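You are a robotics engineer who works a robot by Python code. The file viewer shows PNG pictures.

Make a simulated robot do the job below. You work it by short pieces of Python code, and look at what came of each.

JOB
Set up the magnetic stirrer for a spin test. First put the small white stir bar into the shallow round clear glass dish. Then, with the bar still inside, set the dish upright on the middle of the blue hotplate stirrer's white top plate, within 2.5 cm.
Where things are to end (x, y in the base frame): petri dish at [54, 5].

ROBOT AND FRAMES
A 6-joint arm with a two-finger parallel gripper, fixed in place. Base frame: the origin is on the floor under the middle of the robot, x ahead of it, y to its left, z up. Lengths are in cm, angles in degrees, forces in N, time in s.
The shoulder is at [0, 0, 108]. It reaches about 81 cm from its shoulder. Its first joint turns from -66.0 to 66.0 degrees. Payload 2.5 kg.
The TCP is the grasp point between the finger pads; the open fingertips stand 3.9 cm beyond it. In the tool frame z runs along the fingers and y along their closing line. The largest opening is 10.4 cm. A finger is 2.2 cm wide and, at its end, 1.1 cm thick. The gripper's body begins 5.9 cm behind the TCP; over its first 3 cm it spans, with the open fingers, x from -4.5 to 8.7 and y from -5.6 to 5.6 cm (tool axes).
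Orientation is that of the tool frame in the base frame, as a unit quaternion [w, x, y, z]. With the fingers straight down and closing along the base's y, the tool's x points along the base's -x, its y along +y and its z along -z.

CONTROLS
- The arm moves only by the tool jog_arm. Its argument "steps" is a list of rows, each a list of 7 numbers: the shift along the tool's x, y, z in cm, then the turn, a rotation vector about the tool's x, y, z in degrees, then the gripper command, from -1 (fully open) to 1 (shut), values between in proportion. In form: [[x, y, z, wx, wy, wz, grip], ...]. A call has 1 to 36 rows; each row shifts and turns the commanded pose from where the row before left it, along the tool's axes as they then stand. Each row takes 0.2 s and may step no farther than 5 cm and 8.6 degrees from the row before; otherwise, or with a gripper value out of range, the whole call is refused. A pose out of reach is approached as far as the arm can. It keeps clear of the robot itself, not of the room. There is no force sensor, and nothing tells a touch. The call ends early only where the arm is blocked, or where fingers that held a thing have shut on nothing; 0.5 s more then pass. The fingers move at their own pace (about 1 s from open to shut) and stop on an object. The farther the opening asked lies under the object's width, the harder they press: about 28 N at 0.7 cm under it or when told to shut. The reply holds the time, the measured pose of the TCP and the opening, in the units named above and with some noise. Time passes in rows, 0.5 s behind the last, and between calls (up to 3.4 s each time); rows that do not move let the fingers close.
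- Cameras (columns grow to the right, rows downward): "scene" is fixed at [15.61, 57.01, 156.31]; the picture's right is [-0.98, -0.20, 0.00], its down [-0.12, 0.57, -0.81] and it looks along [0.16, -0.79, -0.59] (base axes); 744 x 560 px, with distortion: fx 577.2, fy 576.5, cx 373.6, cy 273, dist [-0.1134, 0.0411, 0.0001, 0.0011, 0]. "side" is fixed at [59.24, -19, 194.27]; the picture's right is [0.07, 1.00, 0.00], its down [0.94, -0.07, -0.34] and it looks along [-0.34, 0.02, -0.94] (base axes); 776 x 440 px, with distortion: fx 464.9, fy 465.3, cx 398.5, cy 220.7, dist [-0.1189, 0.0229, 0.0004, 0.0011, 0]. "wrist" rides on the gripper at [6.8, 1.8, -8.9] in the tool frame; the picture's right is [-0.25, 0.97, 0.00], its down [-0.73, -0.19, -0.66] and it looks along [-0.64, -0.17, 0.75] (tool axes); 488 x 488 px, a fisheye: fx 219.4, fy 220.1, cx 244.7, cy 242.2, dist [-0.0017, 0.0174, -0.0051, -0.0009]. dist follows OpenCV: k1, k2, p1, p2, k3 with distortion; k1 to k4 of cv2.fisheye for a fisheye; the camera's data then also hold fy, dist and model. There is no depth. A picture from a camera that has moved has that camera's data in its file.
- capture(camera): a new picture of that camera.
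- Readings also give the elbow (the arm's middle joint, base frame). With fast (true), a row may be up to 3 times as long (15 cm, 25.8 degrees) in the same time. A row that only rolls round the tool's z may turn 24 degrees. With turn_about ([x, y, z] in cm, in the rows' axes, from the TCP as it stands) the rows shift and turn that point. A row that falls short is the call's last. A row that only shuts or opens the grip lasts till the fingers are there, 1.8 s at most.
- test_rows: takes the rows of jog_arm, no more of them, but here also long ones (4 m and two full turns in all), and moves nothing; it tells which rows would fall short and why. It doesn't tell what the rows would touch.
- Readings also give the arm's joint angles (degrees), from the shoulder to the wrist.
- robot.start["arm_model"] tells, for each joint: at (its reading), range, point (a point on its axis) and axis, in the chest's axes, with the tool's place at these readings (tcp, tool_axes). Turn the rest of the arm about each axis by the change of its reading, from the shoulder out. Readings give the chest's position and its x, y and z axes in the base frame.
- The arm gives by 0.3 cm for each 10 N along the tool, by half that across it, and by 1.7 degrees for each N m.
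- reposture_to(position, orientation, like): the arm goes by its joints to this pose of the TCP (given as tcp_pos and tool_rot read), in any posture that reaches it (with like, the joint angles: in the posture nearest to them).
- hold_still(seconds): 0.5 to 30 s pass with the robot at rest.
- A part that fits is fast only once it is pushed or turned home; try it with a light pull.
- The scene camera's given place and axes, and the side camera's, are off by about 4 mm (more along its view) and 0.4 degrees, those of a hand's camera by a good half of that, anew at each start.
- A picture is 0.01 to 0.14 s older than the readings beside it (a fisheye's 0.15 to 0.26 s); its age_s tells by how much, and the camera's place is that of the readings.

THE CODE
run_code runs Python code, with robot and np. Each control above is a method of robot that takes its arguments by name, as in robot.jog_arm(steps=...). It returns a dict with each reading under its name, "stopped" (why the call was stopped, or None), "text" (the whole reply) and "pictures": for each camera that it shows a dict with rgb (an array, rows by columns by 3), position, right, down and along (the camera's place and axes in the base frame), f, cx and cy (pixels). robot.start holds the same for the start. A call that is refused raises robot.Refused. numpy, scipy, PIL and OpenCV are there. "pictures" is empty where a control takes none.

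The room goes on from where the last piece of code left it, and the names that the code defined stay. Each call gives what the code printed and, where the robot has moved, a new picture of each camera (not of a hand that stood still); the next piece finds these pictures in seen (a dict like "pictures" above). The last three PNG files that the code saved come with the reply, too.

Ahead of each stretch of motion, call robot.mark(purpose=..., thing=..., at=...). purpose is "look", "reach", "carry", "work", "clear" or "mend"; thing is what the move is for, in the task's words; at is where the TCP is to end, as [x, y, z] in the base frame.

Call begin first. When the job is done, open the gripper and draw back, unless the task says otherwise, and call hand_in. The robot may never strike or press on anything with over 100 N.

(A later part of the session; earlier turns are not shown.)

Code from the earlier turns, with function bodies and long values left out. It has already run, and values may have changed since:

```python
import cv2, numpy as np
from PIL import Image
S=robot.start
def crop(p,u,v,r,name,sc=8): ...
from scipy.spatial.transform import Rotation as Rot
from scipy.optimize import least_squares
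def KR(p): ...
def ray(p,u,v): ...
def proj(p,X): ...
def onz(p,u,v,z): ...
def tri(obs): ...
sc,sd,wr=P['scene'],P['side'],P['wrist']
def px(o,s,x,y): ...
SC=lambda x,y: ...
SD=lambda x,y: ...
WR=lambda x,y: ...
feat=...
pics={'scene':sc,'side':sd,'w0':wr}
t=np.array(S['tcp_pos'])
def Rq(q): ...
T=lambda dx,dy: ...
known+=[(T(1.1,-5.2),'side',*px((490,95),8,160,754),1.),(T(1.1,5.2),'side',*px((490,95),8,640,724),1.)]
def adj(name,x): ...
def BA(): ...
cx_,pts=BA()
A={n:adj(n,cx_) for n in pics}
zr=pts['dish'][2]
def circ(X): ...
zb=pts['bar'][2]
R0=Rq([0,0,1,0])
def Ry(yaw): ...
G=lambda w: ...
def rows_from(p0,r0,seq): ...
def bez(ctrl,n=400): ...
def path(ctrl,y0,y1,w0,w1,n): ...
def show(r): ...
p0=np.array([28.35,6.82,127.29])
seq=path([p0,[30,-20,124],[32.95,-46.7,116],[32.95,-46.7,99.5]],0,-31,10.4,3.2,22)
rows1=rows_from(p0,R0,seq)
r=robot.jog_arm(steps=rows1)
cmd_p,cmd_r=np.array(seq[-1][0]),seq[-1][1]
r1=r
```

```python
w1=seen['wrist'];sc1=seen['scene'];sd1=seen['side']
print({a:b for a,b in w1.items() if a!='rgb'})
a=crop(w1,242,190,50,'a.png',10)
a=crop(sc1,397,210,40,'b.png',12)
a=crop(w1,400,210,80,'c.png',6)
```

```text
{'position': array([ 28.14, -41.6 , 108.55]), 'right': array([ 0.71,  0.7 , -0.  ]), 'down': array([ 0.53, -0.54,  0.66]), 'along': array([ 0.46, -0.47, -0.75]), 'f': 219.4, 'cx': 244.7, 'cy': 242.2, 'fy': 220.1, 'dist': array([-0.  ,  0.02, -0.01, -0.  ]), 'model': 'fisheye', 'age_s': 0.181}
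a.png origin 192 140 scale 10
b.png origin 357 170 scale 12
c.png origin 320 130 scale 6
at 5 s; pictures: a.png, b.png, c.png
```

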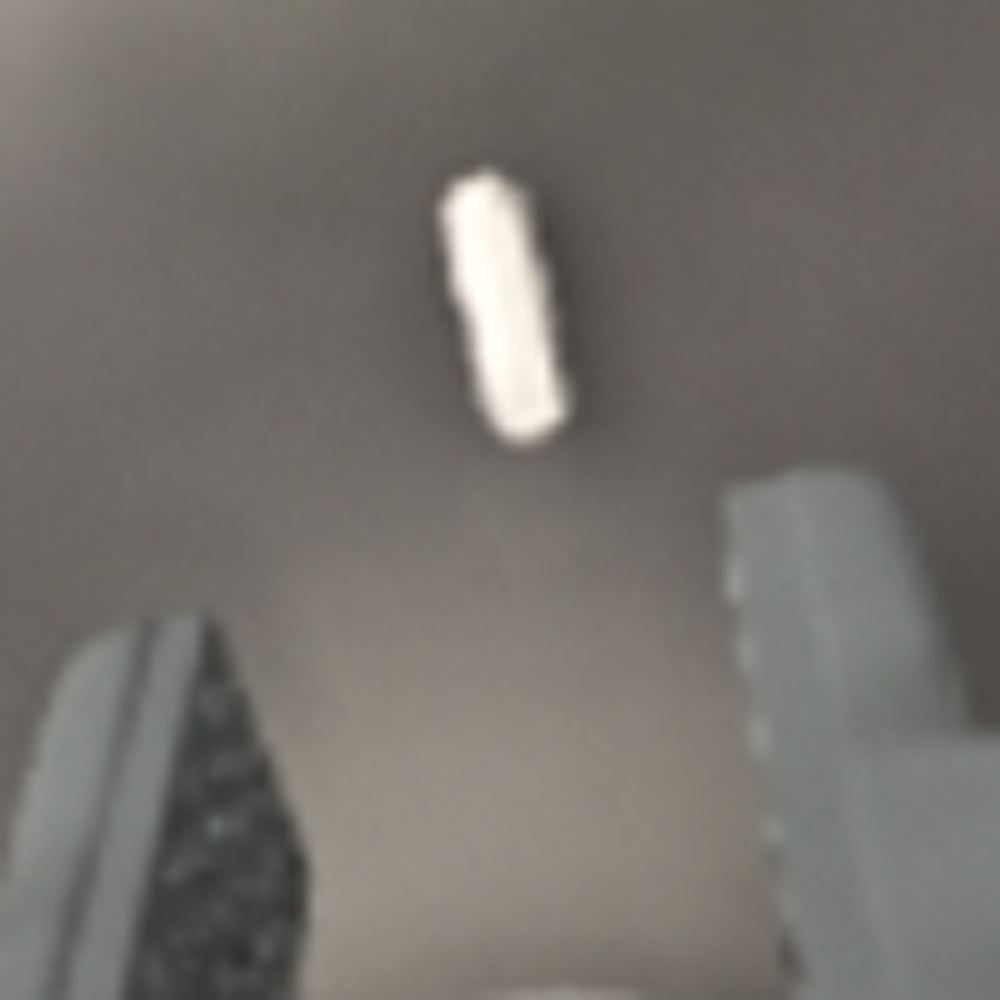

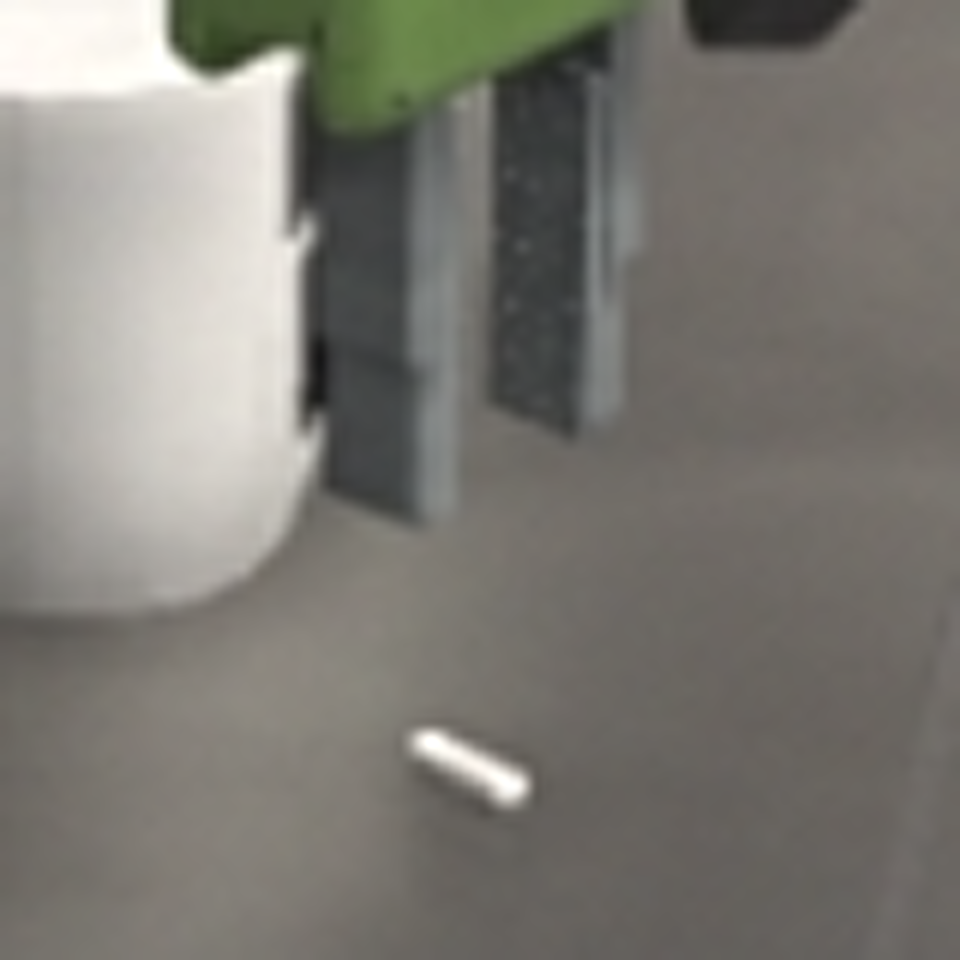

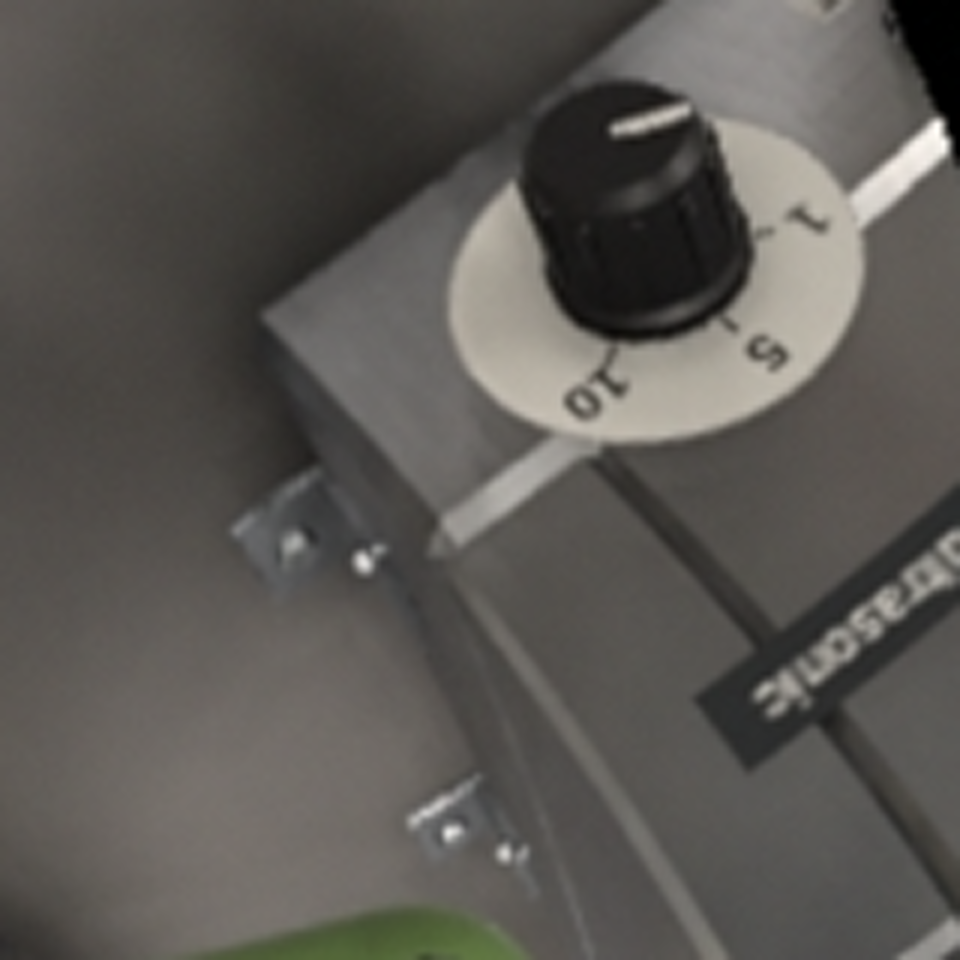

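```python
pics['w1']=w1
t1=np.array([32.99,-46.68,99.48]);R1=Rq(r1['tool_rot'])
F=lambda x,y:t1+R1.apply([x,y,3.9])
W1=lambda x,y:('w1',)+px((192,140),10,x,y)
S1=lambda x,y:('scene',)+px((357,170),12,x,y)
feat['bar']=feat['bar'][:3]+[W1(503,307)]
h=3.17/2
known=known[:8]+[(F(1.1,-h),*W1(205,612),1.),(F(-1.1,-h),*W1(312,865),1.),(F(1.1,h),*W1(724,487),1.),
 (F(1.1,-h),*S1(578,440),.5),(F(-1.1,-h),*S1(490,405),.5),(F(1.1,h+1.1),*S1(418,530),.7),(F(-1.1,h+1.1),*S1(325,492),.7)]
cx_,pts=BA();A={n:adj(n,cx_) for n in pics}
zb=pts['bar'][2]
e1=onz(A['w1'],*W1(531,442)[1:],zb);e2=onz(A['w1'],*W1(474,172)[1:],zb);d=e1-e2;print(e1,e2,np.linalg.norm(d),np.degrees(np.arctan2(d[1],d[0])))
print('width',np.linalg.norm(onz(A['w1'],*W1(462,315)[1:],zb)-onz(A['w1'],*W1(546,297)[1:],zb)))
print('bath foot',onz(A['w1'],*px((320,130),6,262,317),90))
```

```text
cost 167.78026582872218 62
[[-0.   -0.44  0.21  0.76  0.36  0.26]
 [ 0.01  0.14  0.2   0.19  0.12  0.2 ]
 [ 0.07 -0.45 -0.51  0.08 -0.47 -0.08]]
known res [ 0.24  5.3   0.68  6.95  0.48  5.7   0.59  2.72 -0.16 -2.05 -0.64 -1.32
  0.73 -0.36  0.86 -0.07  1.69 -7.34  0.78 -6.96 -4.18 -5.8   0.85  1.53
 -0.32  0.22  0.31  1.37  0.02  0.58]
l1 [41.76  2.17 98.03] [0.1  0.09 0.17]
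l2 [41.79  8.25 98.14] [0.11 0.09 0.18]
l3 [43.22  8.19 98.02] [0.11 0.09 0.18]
l4 [43.21  2.1  97.97] [0.11 0.09 0.17]
d1 [38.52 -0.22 98.08] [0.1  0.09 0.17]
d2 [38.55 10.59 98.3 ] [0.1  0.09 0.18]
d3 [41.46 10.47 98.07] [0.11 0.09 0.18]
d4 [41.45 -0.22 98.  ] [0.1  0.09 0.17]
bar [ 33.11 -46.8   89.41] [0.07 0.08 0.16]
dish [22.77  4.29 90.69] [0.1  0.1  0.22]
[ 34.35 -47.63  89.41] [ 32.04 -46.02  89.41] 2.811474066802138 -34.81426083762133
width 0.8031124703602373
bath foot [ 42.18 -38.42  90.  ]
at 5 s; pictures: none, as the robot has not moved
```

```python
def setk(z1):
    global known
    F=lambda x,y:t1+R1.apply([x,y,z1])
    known=known[:8]+[(F(1.1,-h),*W1(205,612),1.),(F(-1.1,-h),*W1(312,865),1.),(F(1.1,h),*W1(724,487),1.),
 (F(1.1,-h),*S1(578,440),.5),(F(-1.1,-h),*S1(490,405),.5),(F(1.1,h+1.1),*S1(418,530),.7),(F(-1.1,h+1.1),*S1(325,492),.7)]
import io,contextlib
for z1 in [1.7,1.9,2.0,2.1,2.2,2.3,2.5]:
    setk(z1);b=io.StringIO()
    with contextlib.redirect_stdout(b): cx_,pts=BA()
    print(z1,b.getvalue().split('\n')[0],pts['bar'],pts['dish'])
setk(2.1);cx_,pts=BA();A={n:adj(n,cx_) for n in pics}
Image.fromarray(np.vstack([cv2.resize(p['rgb'][150:350,70:430],None,fx=3,fy=3,interpolation=cv2.INTER_CUBIC) for p in (wr,w1)])).save('a.png')
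a=crop(sc1,397,170,70,'b.png',7)
```

```text
1.7 cost 44.41193572724403 62 [ 32.95 -46.7   91.29] [22.97  3.97 91.61]
1.9 cost 31.40103338615073 62 [ 32.97 -46.71  91.11] [22.96  3.99 91.53]
2.0 cost 26.821221239312578 62 [ 32.97 -46.72  91.03] [22.96  4.01 91.49]
2.1 cost 23.514543286766823 62 [ 32.98 -46.72  90.94] [22.95  4.02 91.45]
2.2 cost 21.471945933785015 62 [ 32.99 -46.73  90.86] [22.95  4.03 91.41]
2.3 cost 20.683534629782876 62 [ 33.   -46.73  90.77] [22.94  4.05 91.37]
2.5 cost 22.825642648906477 62 [ 33.01 -46.74  90.6 ] [22.93  4.07 91.29]
cost 23.514543286766823 62
[[-0.13  0.6   0.28 -0.4   0.3   0.11]
 [ 0.02  0.12 -0.    0.08  0.19 -0.17]
 [ 0.15  0.01 -0.58  0.07 -0.06  0.14]]
known res [ 1.5  -1.09  1.68  0.79  0.4  -0.49  0.69 -1.29  0.17  0.56 -0.32  1.18
  0.77  0.07  0.76 -0.04 -0.72 -0.54 -0.43  1.73 -1.86  0.14  0.78 -0.08
 -0.54 -1.12  0.18 -0.05 -0.22 -0.66]
l1 [41.81  1.87 98.7 ] [0.1  0.09 0.17]
l2 [41.85  7.92 98.72] [0.11 0.09 0.18]
l3 [43.28  7.86 98.6 ] [0.11 0.09 0.18]
l4 [43.25  1.8  98.65] [0.11 0.09 0.17]
d1 [38.58 -0.49 98.79] [0.09 0.09 0.16]
d2 [38.63 10.28 98.84] [0.1  0.09 0.18]
d3 [41.53 10.14 98.61] [0.11 0.09 0.18]
d4 [41.49 -0.5  98.72] [0.1  0.09 0.17]
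bar [ 32.98 -46.72  90.94] [0.07 0.08 0.16]
dish [22.95  4.02 91.45] [0.1  0.1  0.21]
b.png origin 327 100 scale 7
at 5 s; pictures: a.png, b.png
```

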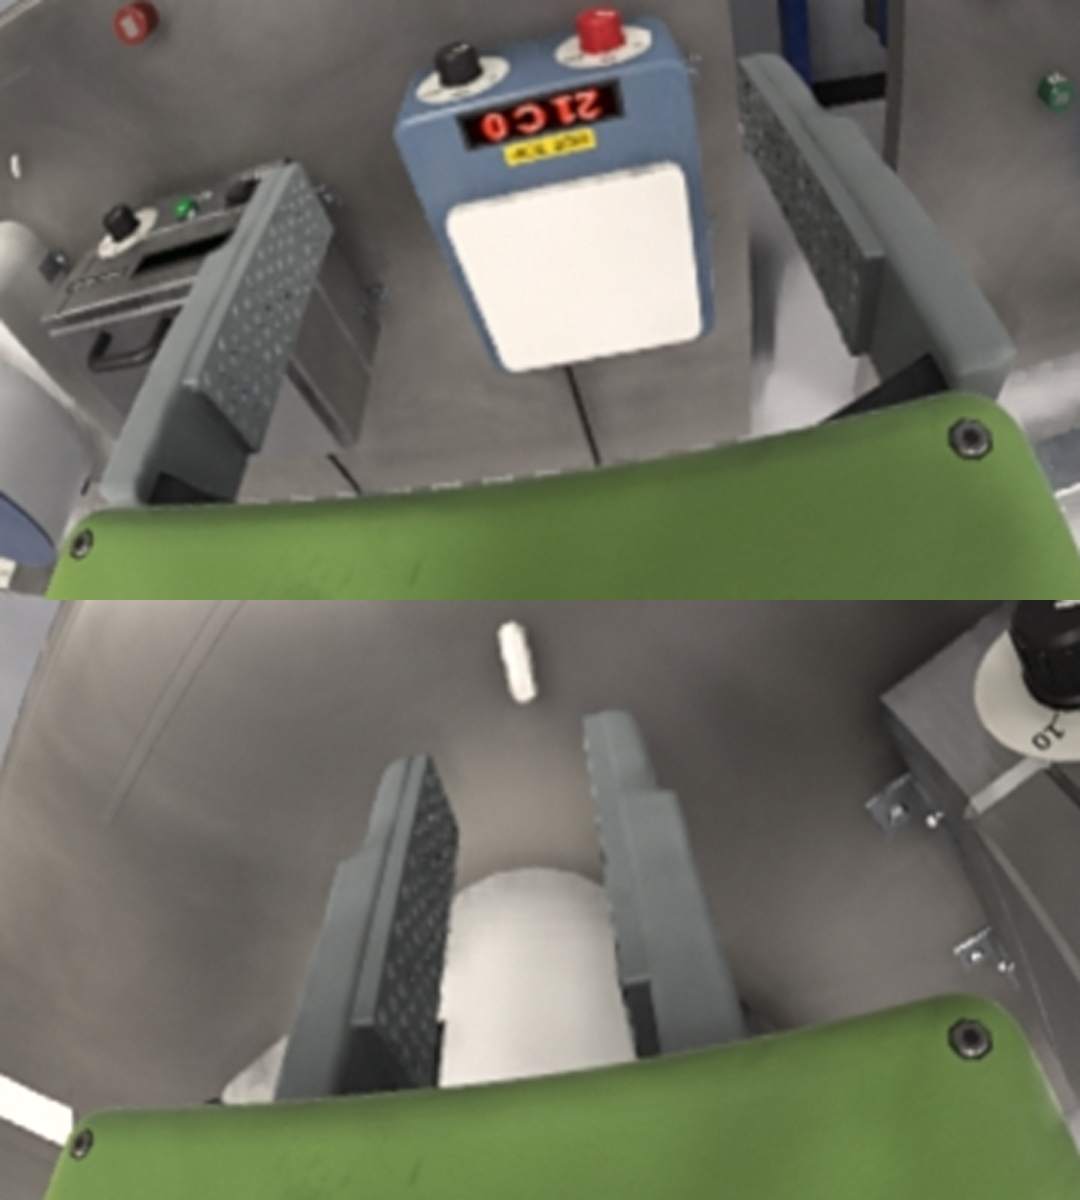

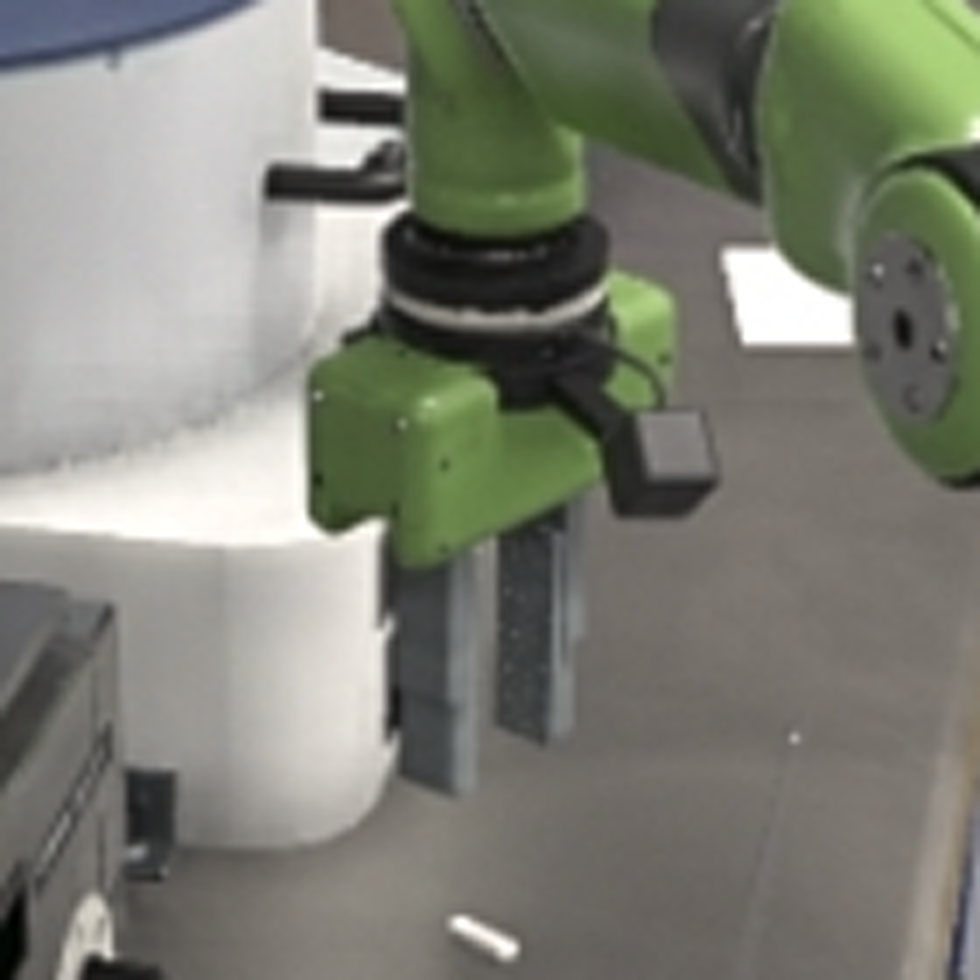

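```python
tp={'p0':(np.array([28.35,6.82,127.29]),R0),'p1':(t1,R1)}
S0=lambda x,y:('scene',)+px((265,125),6,x,y)
S2=lambda x,y:('scene',)+px((327,100),7,x,y)
toolfeat={'s1':([-1.3,5.6,-10],[('p0',S0(325,8)),('p1',S2(318,396))]),'s2':([1.3,5.6,-10],[('p0',S0(531,20)),('p1',S2(403,425))]),'s3':([-1.3,5.6,-7.5],[('p0',S0(334,167)),('p1',S2(318,480))])}
# finger obs: pose, opening, sx, sy, outer, obs, sigma
fob=[('p0',10.4,1,-1,0,('w0',169.0,203.7),.7),('p0',10.4,-1,-1,0,('w0',180.8,225.2),.7),('p0',10.4,1,1,0,('w0',315.9,169.3),.7),('p0',10.4,-1,1,0,('w0',317.7,198.9),1.2),
('p0',10.4,-1,-1,0,S0(551,519),.7),('p0',10.4,1,-1,0,S0(668,527),.7),
('p0',10.4,-1,-1,0,('side',)+px((490,95),8,160,754),.7),('p0',10.4,-1,1,0,('side',)+px((490,95),8,640,724),.7),
('p1',3.17,1,-1,0,W1(205,612),.7),('p1',3.17,-1,-1,0,W1(312,865),1.),('p1',3.17,1,1,0,W1(724,487),.7),
('p1',3.17,1,-1,0,S1(578,440),.5),('p1',3.17,-1,-1,0,S1(490,405),.5),('p1',3.17,1,1,1,S1(418,530),.8),('p1',3.17,-1,1,1,S1(325,492),.8)]
def BA2():
    ks=list(feat);ts=list(toolfeat);n=len(ks)
    x0=np.r_[np.zeros(18),[3.9,.22,1.1,0],np.concatenate([tri([(pics[c],u,w) for c,u,w in feat[k]])[0] for k in ks]),np.concatenate([toolfeat[k][0] for k in ts])]
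    sig=np.array([.3,.3,.5,.3,.3,.3]*2+[.18,.18,.3,.2,.2,.2]+[.12,1,.1,.1])
    def f(x):
        A={n_:adj(n_,x) for n_ in pics}; r=[(x[:22]-x0[:22])/sig]
        for i,k in enumerate(ks):
            for c,u,v in feat[k]: r.append((proj(A[c],x[22+3*i:25+3*i])[0]-[u,v])/.5)
        for i,k in enumerate(ts):
            for pn,(c,u,v) in toolfeat[k][1]: r.append((proj(A[c],tp[pn][0]+tp[pn][1].apply(x[22+3*(n+i):25+3*(n+i)]))[0]-[u,v])/.6)
        for pn,w,sx,sy,o,(c,u,v),s in fob:
            X=tp[pn][0]+tp[pn][1].apply([sx*x[20],sy*(w/2+x[21]+o*1.05),x[18]-x[19]*(10.4-w)])
            r.append((proj(A[c],X)[0]-[u,v])/s)
        return np.concatenate(r)
    s=least_squares(f,x0); C=np.sqrt(np.diag(np.linalg.inv(s.jac.T@s.jac)))
    print('cost',s.cost,len(s.fun)-len(x0)); print(s.x[:18].reshape(3,6)); print('finger',list(s.x[18:22].round(3)),C[18:22]);print('res',s.fun[-2*len(fob):])
    out={}
    for i,k in enumerate(ks+ts):
        out[k]=s.x[22+3*i:25+3*i]
        if k[0] not in 'ld' or k in('l1','dish'): print(k,out[k],C[22+3*i:25+3*i])
    return s.x[:22],out
cx_,pts=BA2();A={n:adj(n,cx_) for n in pics}
zb=pts['bar'][2]
g=cv2.resize(w1['rgb'][150:190,225:260].mean(2).astype(np.float32),None,fx=4,fy=4,interpolation=cv2.INTER_CUBIC)
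vv,uu=np.nonzero(g>170)
X=np.array([onz(A['w1'],*px((225,150),4,u,v),zb) for u,v in zip(uu,vv)])[:,:2]
ev,E=np.linalg.eigh(np.cov(X.T));print(X.mean(0),np.degrees(np.arctan(E[1,1]/E[0,1])),np.ptp((X-X.mean(0))@E,axis=0))
```

```text
cost 24.41175675378047 65
[[-0.1   0.38  0.19 -0.19  0.3   0.12]
 [ 0.02  0.11 -0.07  0.09  0.17 -0.09]
 [ 0.12 -0.04 -0.65  0.07 -0.19  0.09]]
finger [np.float64(3.905), np.float64(0.213), np.float64(1.058), np.float64(0.057)] [0.1  0.01 0.02 0.03]
res [ 1.62  0.29  1.19  1.47  1.08  0.97  1.01 -1.68  0.97  0.38 -0.82  1.17
  0.18 -0.04  1.   -0.12 -1.09 -1.15 -1.11 -0.06 -1.78 -0.42  0.62 -0.42
 -0.06 -1.23 -0.18 -0.08 -0.12 -0.46]
l1 [41.78  1.96 98.63] [0.1  0.09 0.19]
bar [ 33.   -46.72  90.7 ] [0.07 0.08 0.19]
dish [22.9   4.1  91.36] [0.09 0.09 0.23]
s1 [ -1.63   5.45 -10.36] [0.16 0.3  0.18]
s2 [  1.33   5.27 -10.34] [0.13 0.28 0.18]
s3 [-1.61  5.5  -7.93] [0.16 0.31 0.19]
[ 33.01 -46.74] -34.241203506496255 [0.74 2.57]
at 5 s; pictures: none, as the robot has not moved
```

```python
def go(seq,**k):
    global cmd_p,cmd_r
    r=robot.jog_arm(steps=rows_from(cmd_p,cmd_r,seq),**k);show(r)
    cmd_p,cmd_r=np.array(seq[-1][0],float),seq[-1][1];print('cmd',cmd_p)
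    return r
tip=lambda w:3.9-.213*(10.4-w)
robot.mark(purpose="reach",thing="small white stir bar",at=[33.0,-46.73,92.6])
r2=go(path([cmd_p,[32.97,-46.75,92.62]],-31,-34,3.2,1.9,7))
w2=r2['pictures']['wrist'] if 'wrist' in r2['pictures'] else None
print(r2['pictures'].keys())
```

```text
clock: 6.6
tcp_pos: [33.15, -46.74, 92.49]
tool_rot: [-0.003, 0.294, 0.956, 0.002]
width: 2.03
joint angles: [54.7, 64.5, 0.0, 45.0, -24.3, 83.9, -44.8]
elbow: [18.0, -25.18, 119.8]
joints allow a turn about the tool's z of: [210.0, -120.0]
chest position: [0.02, 0.06, 107.88]
chest axes: [[1.0, 0.0, 0.0], [0.0, 1.0, 0.0], [0.0, 0.0, 1.0]] 
stopped: None
cmd [ 32.97 -46.75  92.62]
dict_keys([])
at 7 s; pictures: scene, wrist, side
```

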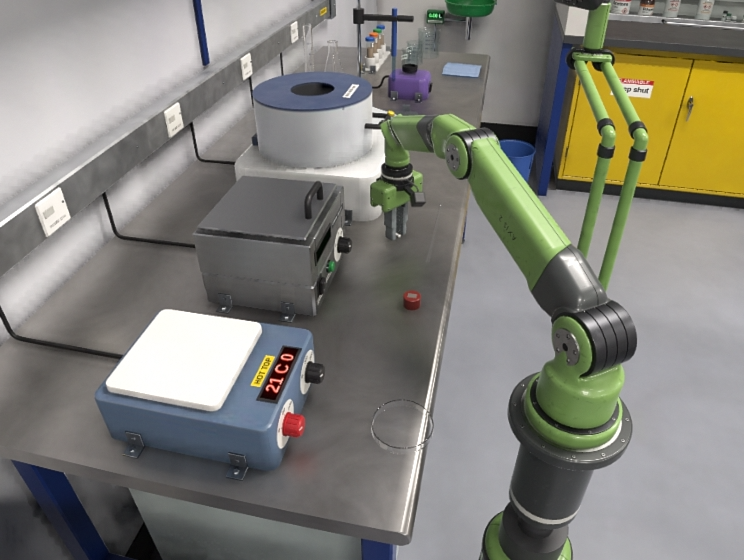

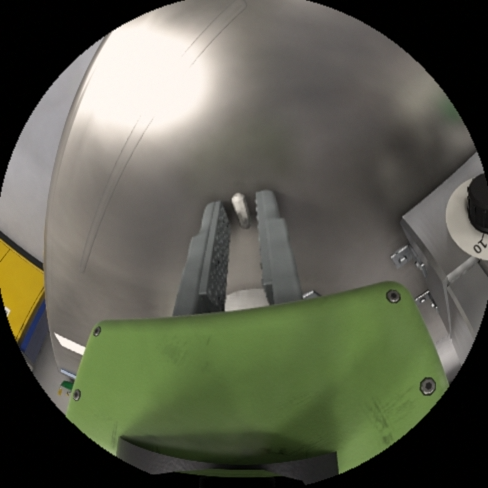

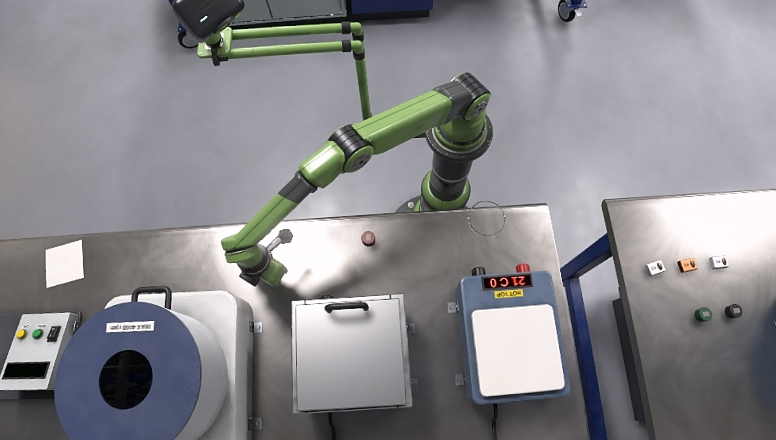

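```python
w2=seen['wrist'];sc2=seen['scene']
print(w2['position'])
a=crop(w2,242,215,45,'a.png',10)
a=crop(sc2,397,225,25,'b.png',18)
a=crop(w2,420,260,60,'c.png',8)
```

```text
[ 28.39 -41.49 101.53]
a.png origin 197 170 scale 10
b.png origin 372 200 scale 18
c.png origin 360 200 scale 8
at 7 s; pictures: a.png, b.png, c.png
```

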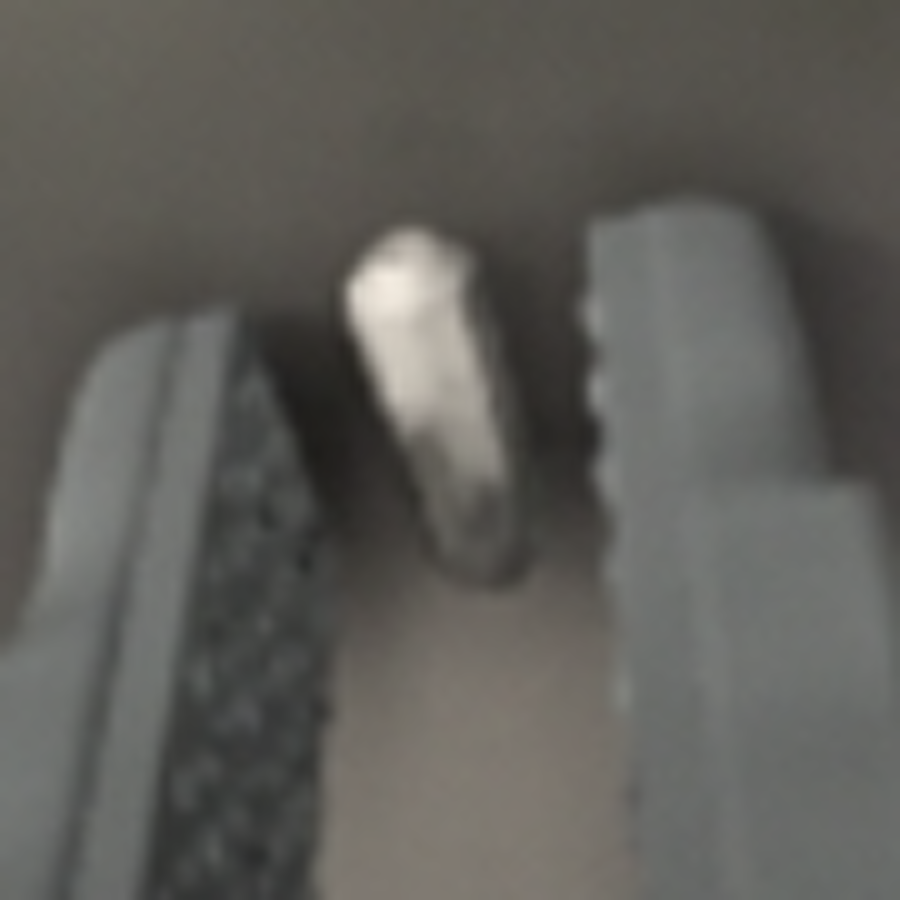

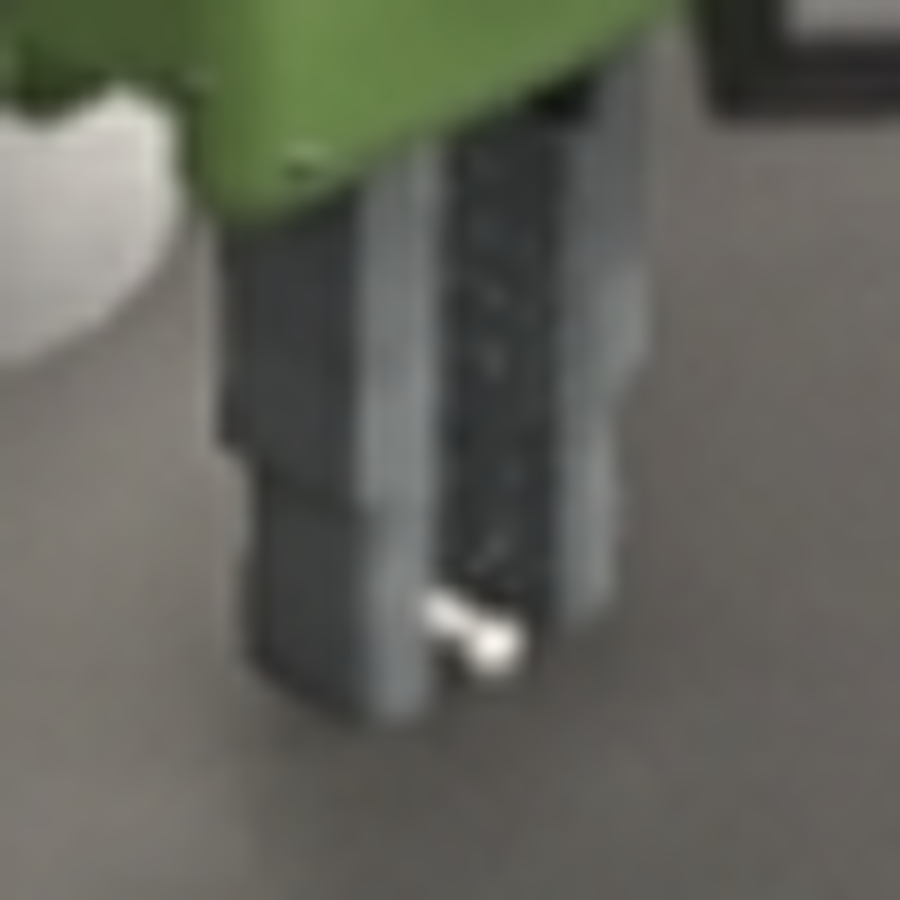

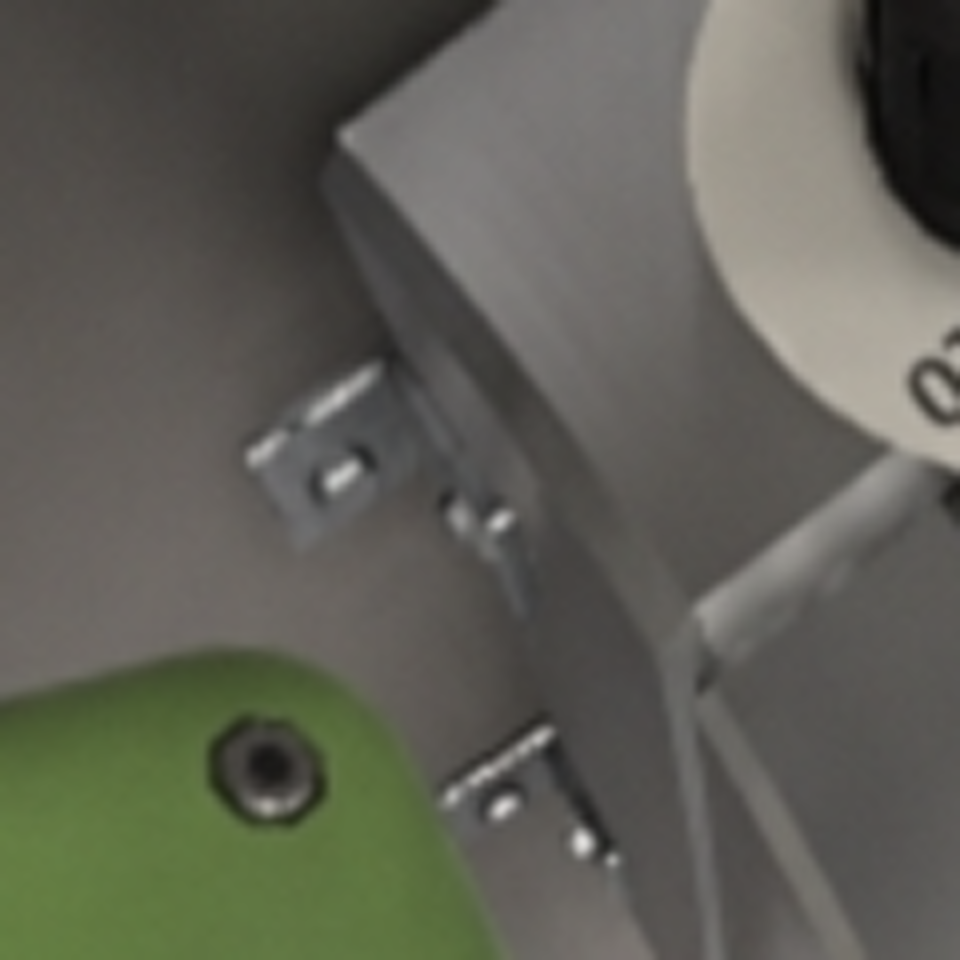

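```python
pics['w2']=w2
W2=lambda x,y:('w2',)+px((197,170),10,x,y)
tp['p2']=(np.array(r2['tcp_pos']),Rq(r2['tool_rot']))
A={n:adj(n,cx_) for n in pics}
TT=lambda L:tri([(A[c],u,v) for c,u,v in L])
Wa=lambda x,y:('w1',)+px((320,130),6,x,y);Wb=lambda x,y:('w2',)+px((360,200),8,x,y)
print('near end',TT([W1(474,172),W2(402,230)]));print('far end',TT([W1(531,442),W2(490,582)]))
ex={'foot':[Wa(262,317),Wb(338,132)],'br':[Wa(232,532),Wb(248,459)],'scr':[Wa(294,545),Wb(340,474)],'br2':[Wa(408,822),Wb(444,800)]}
for k,v in ex.items(): print(k,TT(v))
for sx,sy,o in [(1,-1,W2(238,303)),(1,1,W2(588,217))]:
    X=tp['p2'][0]+tp['p2'][1].apply([sx*1.06,sy*1.05,tip(2.0)]);print(X,proj(A['w2'],X),o)
for sx,y in [(1,-1),(1,1),(1,2.1),(-1,2.1)]:
    X=tp['p2'][0]+tp['p2'][1].apply([sx*1.06,y,tip(2.0)]);print(X,(proj(A['scene'],X)-[372,200]+.5)*18)
```

```text
near end (array([ 32.12, -46.24,  89.79]), [0.03, 0.03])
far end (array([ 34.32, -47.82,  89.94]), [0.09, 0.09])
foot (array([ 42.58, -38.64,  89.94]), [0.07, 0.07])
br (array([ 46.28, -41.32,  89.99]), [0.08, 0.08])
scr (array([ 47.24, -40.44,  90.3 ]), [0.1, 0.1])
br2 (array([ 58.02, -41.36,  90.27]), [0.13, 0.13])
[ 31.67 -47.    90.38] [[223.38 201.42]] ('w2', 220.35, 199.85)
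[ 32.85 -45.26  90.39] [[256.95 193.75]] ('w2', 255.35, 191.25)
[ 31.7  -46.96  90.38] [[539.5  632.62]]
[ 32.83 -45.31  90.39] [[421.89 694.55]]
[ 33.44 -44.4   90.39] [[356.26 729.11]]
[ 35.2  -45.59  90.38] [[229.07 661.09]]
at 7 s; pictures: none, as the robot has not moved
```

```python
robot.mark(purpose="reach",thing="small white stir bar",at=[32.97,-46.75,92.12])
p=cmd_p.copy()
r3=go([(p-[0,0,.17],cmd_r,1.4),(p-[0,0,.38],cmd_r,0.9),(p-[0,0,.5],cmd_r,0),(p-[0,0,.5],cmd_r,0)])
```

```text
clock: 7.5
tcp_pos: [32.98, -46.81, 92.31]
tool_rot: [0.0, 0.294, 0.956, -0.003]
width: 0.79
joint angles: [54.7, 64.2, 0.0, 46.1, -23.9, 82.3, -44.0]
elbow: [17.75, -25.33, 119.73]
joints allow a turn about the tool's z of: [210.0, -120.0]
chest position: [0.02, 0.06, 107.88]
chest axes: [[1.0, 0.0, 0.0], [0.0, 1.0, 0.0], [0.0, 0.0, 1.0]] 
stopped: None
cmd [ 32.97 -46.75  92.12]
at 8 s; pictures: scene, wrist, side
```

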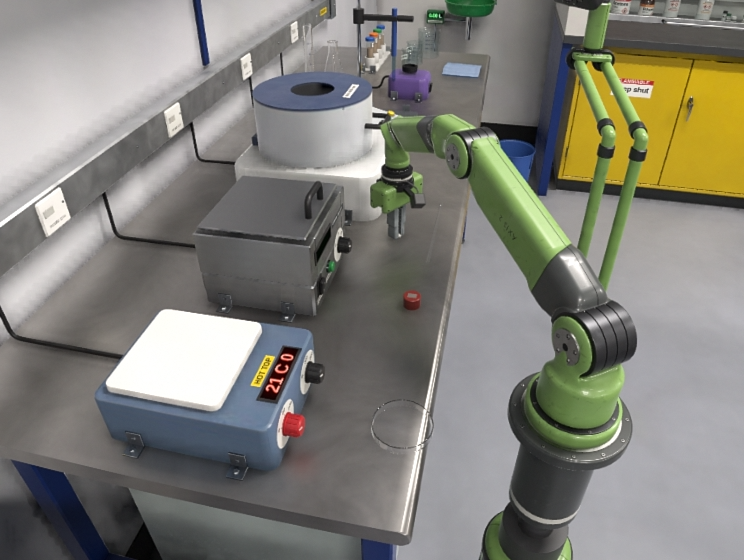

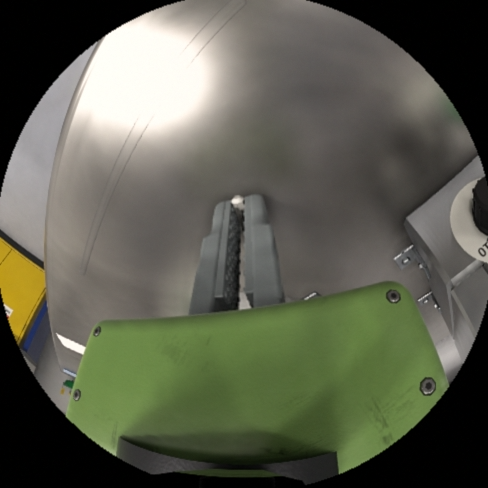

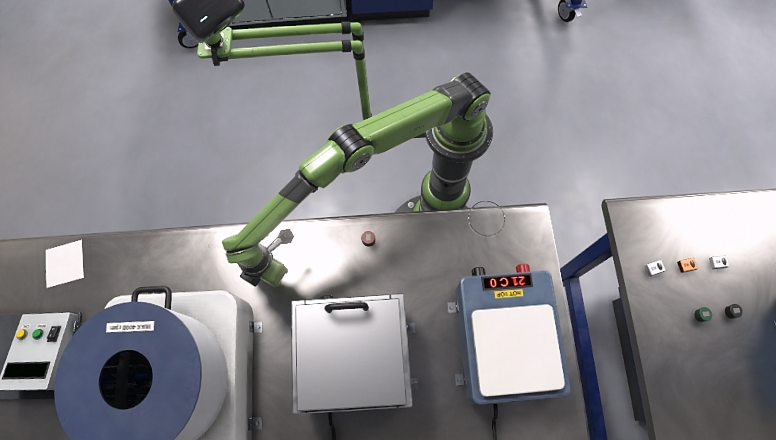

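```python
w3=seen['wrist'];sc3=seen['scene']
a=crop(w3,242,215,45,'a.png',10)
a=crop(sc3,397,225,25,'b.png',18)
for i in range(4):
    c=robot.capture(camera='wrist');print({k:v for k,v in c.items() if k in('tcp_pos','width','clock')},c['pictures']['wrist']['position'])
```

```text
a.png origin 197 170 scale 10
b.png origin 372 200 scale 18
{} [ 28.32 -41.35 101.18]
{} [ 28.32 -41.35 101.18]
{} [ 28.32 -41.35 101.18]
{} [ 28.32 -41.35 101.18]
at 8 s; pictures: a.png, b.png
```

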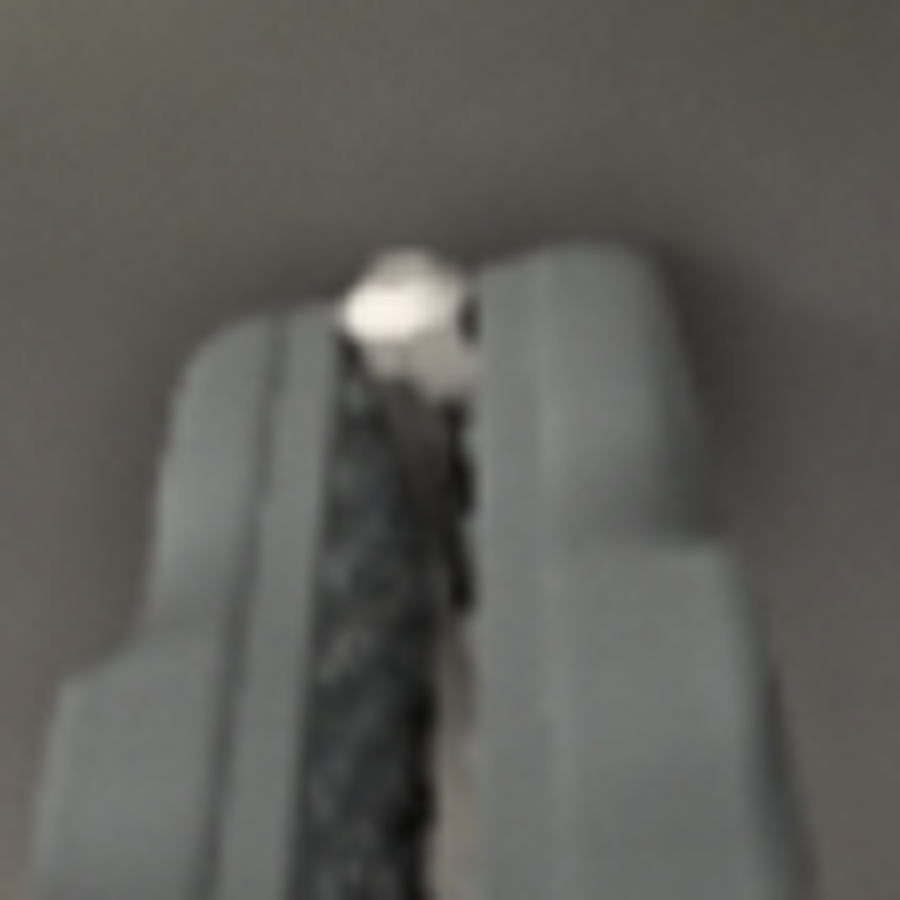

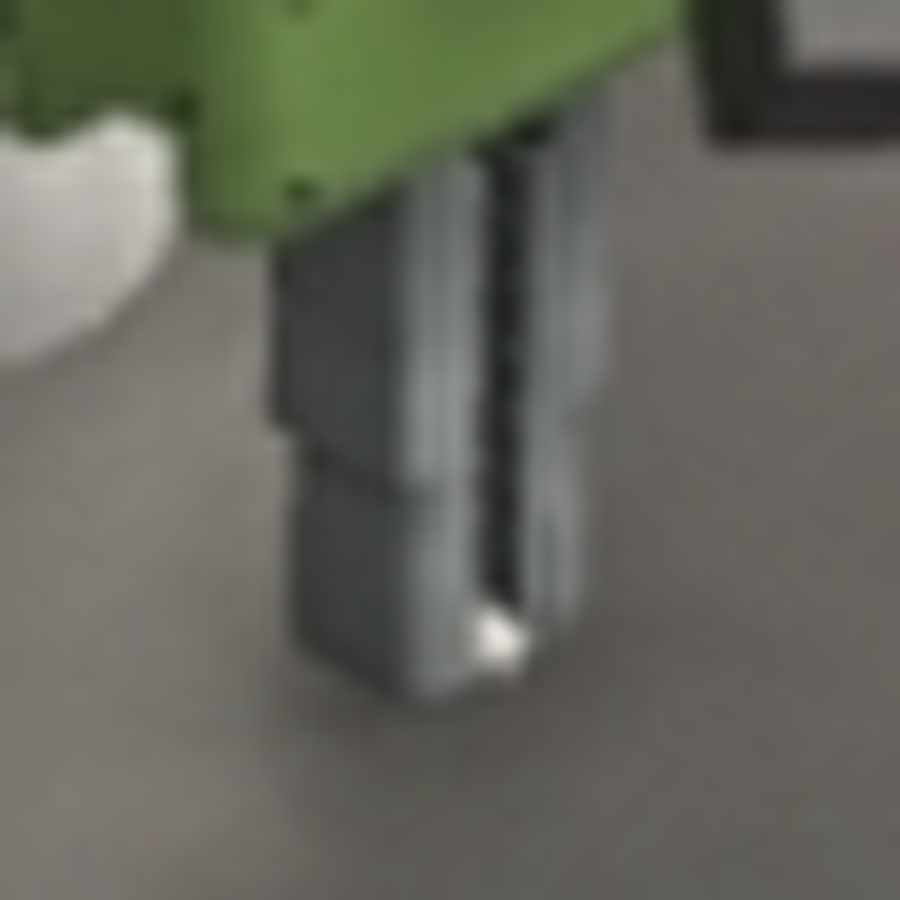

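```python
robot.mark(purpose="carry",thing="small white stir bar",at=[23.0,4.12,92.5])
seq=path([cmd_p,cmd_p+[0,0,14],[28,-22,104],[23.0,4.12,106],[23.0,4.12,96.0]],-34,0,0,0,24)
print(np.array([s[0] for s in seq])[::2])
tr=robot.test_rows(steps=rows_from(cmd_p,cmd_r,seq))['text'];print(tr)
if 'every row' in tr: r4=go(seq)
```

```text
[[ 32.97 -46.75  92.42]
 [ 32.9  -46.39  94.67]
 [ 32.47 -44.23  98.15]
 [ 31.53 -39.5  100.99]
 [ 30.27 -33.18 102.7 ]
 [ 28.87 -26.07 103.57]
 [ 27.43 -18.71 103.81]
 [ 26.03 -11.55 103.5 ]
 [ 24.77  -5.06 102.61]
 [ 23.75   0.21 100.97]
 [ 23.14   3.41  98.44]
 [ 23.     4.11  96.3 ]]
every row is in reach
clock: 12.7
tcp_pos: [23.06, 3.98, 95.98]
tool_rot: [0.002, 0.0, 1.0, 0.001]
width: 0.79
joint angles: [-10.0, 10.7, 0.0, 142.9, -7.6, 30.3, 2.1]
elbow: [8.76, 1.24, 139.91]
joints allow a turn about the tool's z of: [170.0, -170.0]
chest position: [0.02, 0.06, 107.88]
chest axes: [[1.0, 0.0, 0.0], [0.0, 1.0, 0.0], [0.0, 0.0, 1.0]] 
stopped: None
cmd [23.    4.12 96.  ]
at 13 s; pictures: scene, wrist, side
```

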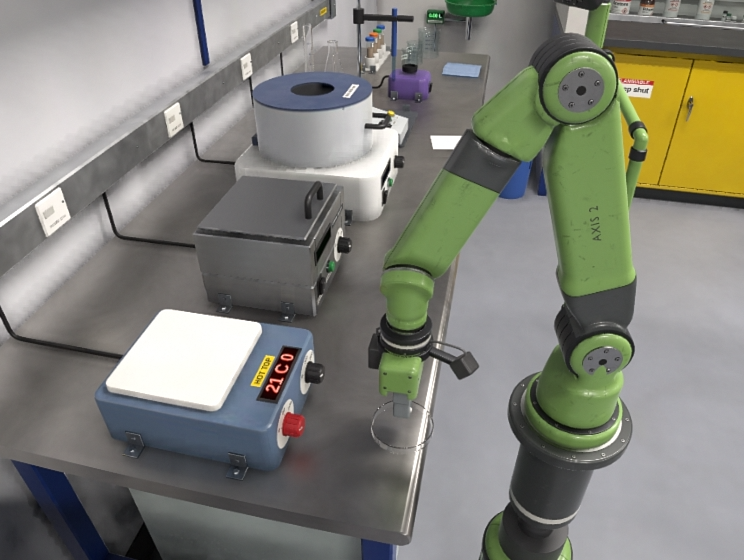

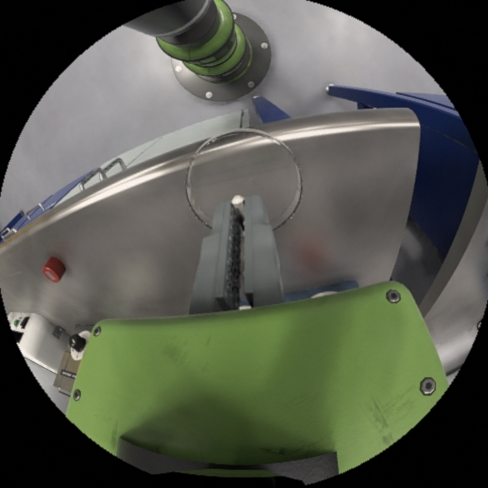

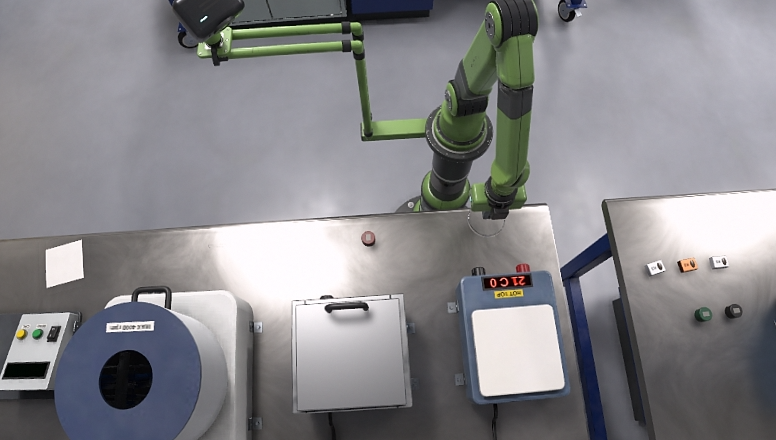

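```python
w4=seen['wrist'];sc4=seen['scene'];pics['w4']=w4
a=crop(w4,244,185,70,'a.png',8)
a=crop(sc4,402,415,45,'b.png',10)
print(robot.test_rows(steps=rows_from(cmd_p,cmd_r,[([23,4.12,92.3],cmd_r,0)]))['text'])
```

```text
a.png origin 174 115 scale 8
b.png origin 357 370 scale 10
every row is in reach
at 13 s; pictures: scene, wrist, side, a.png, b.png
```

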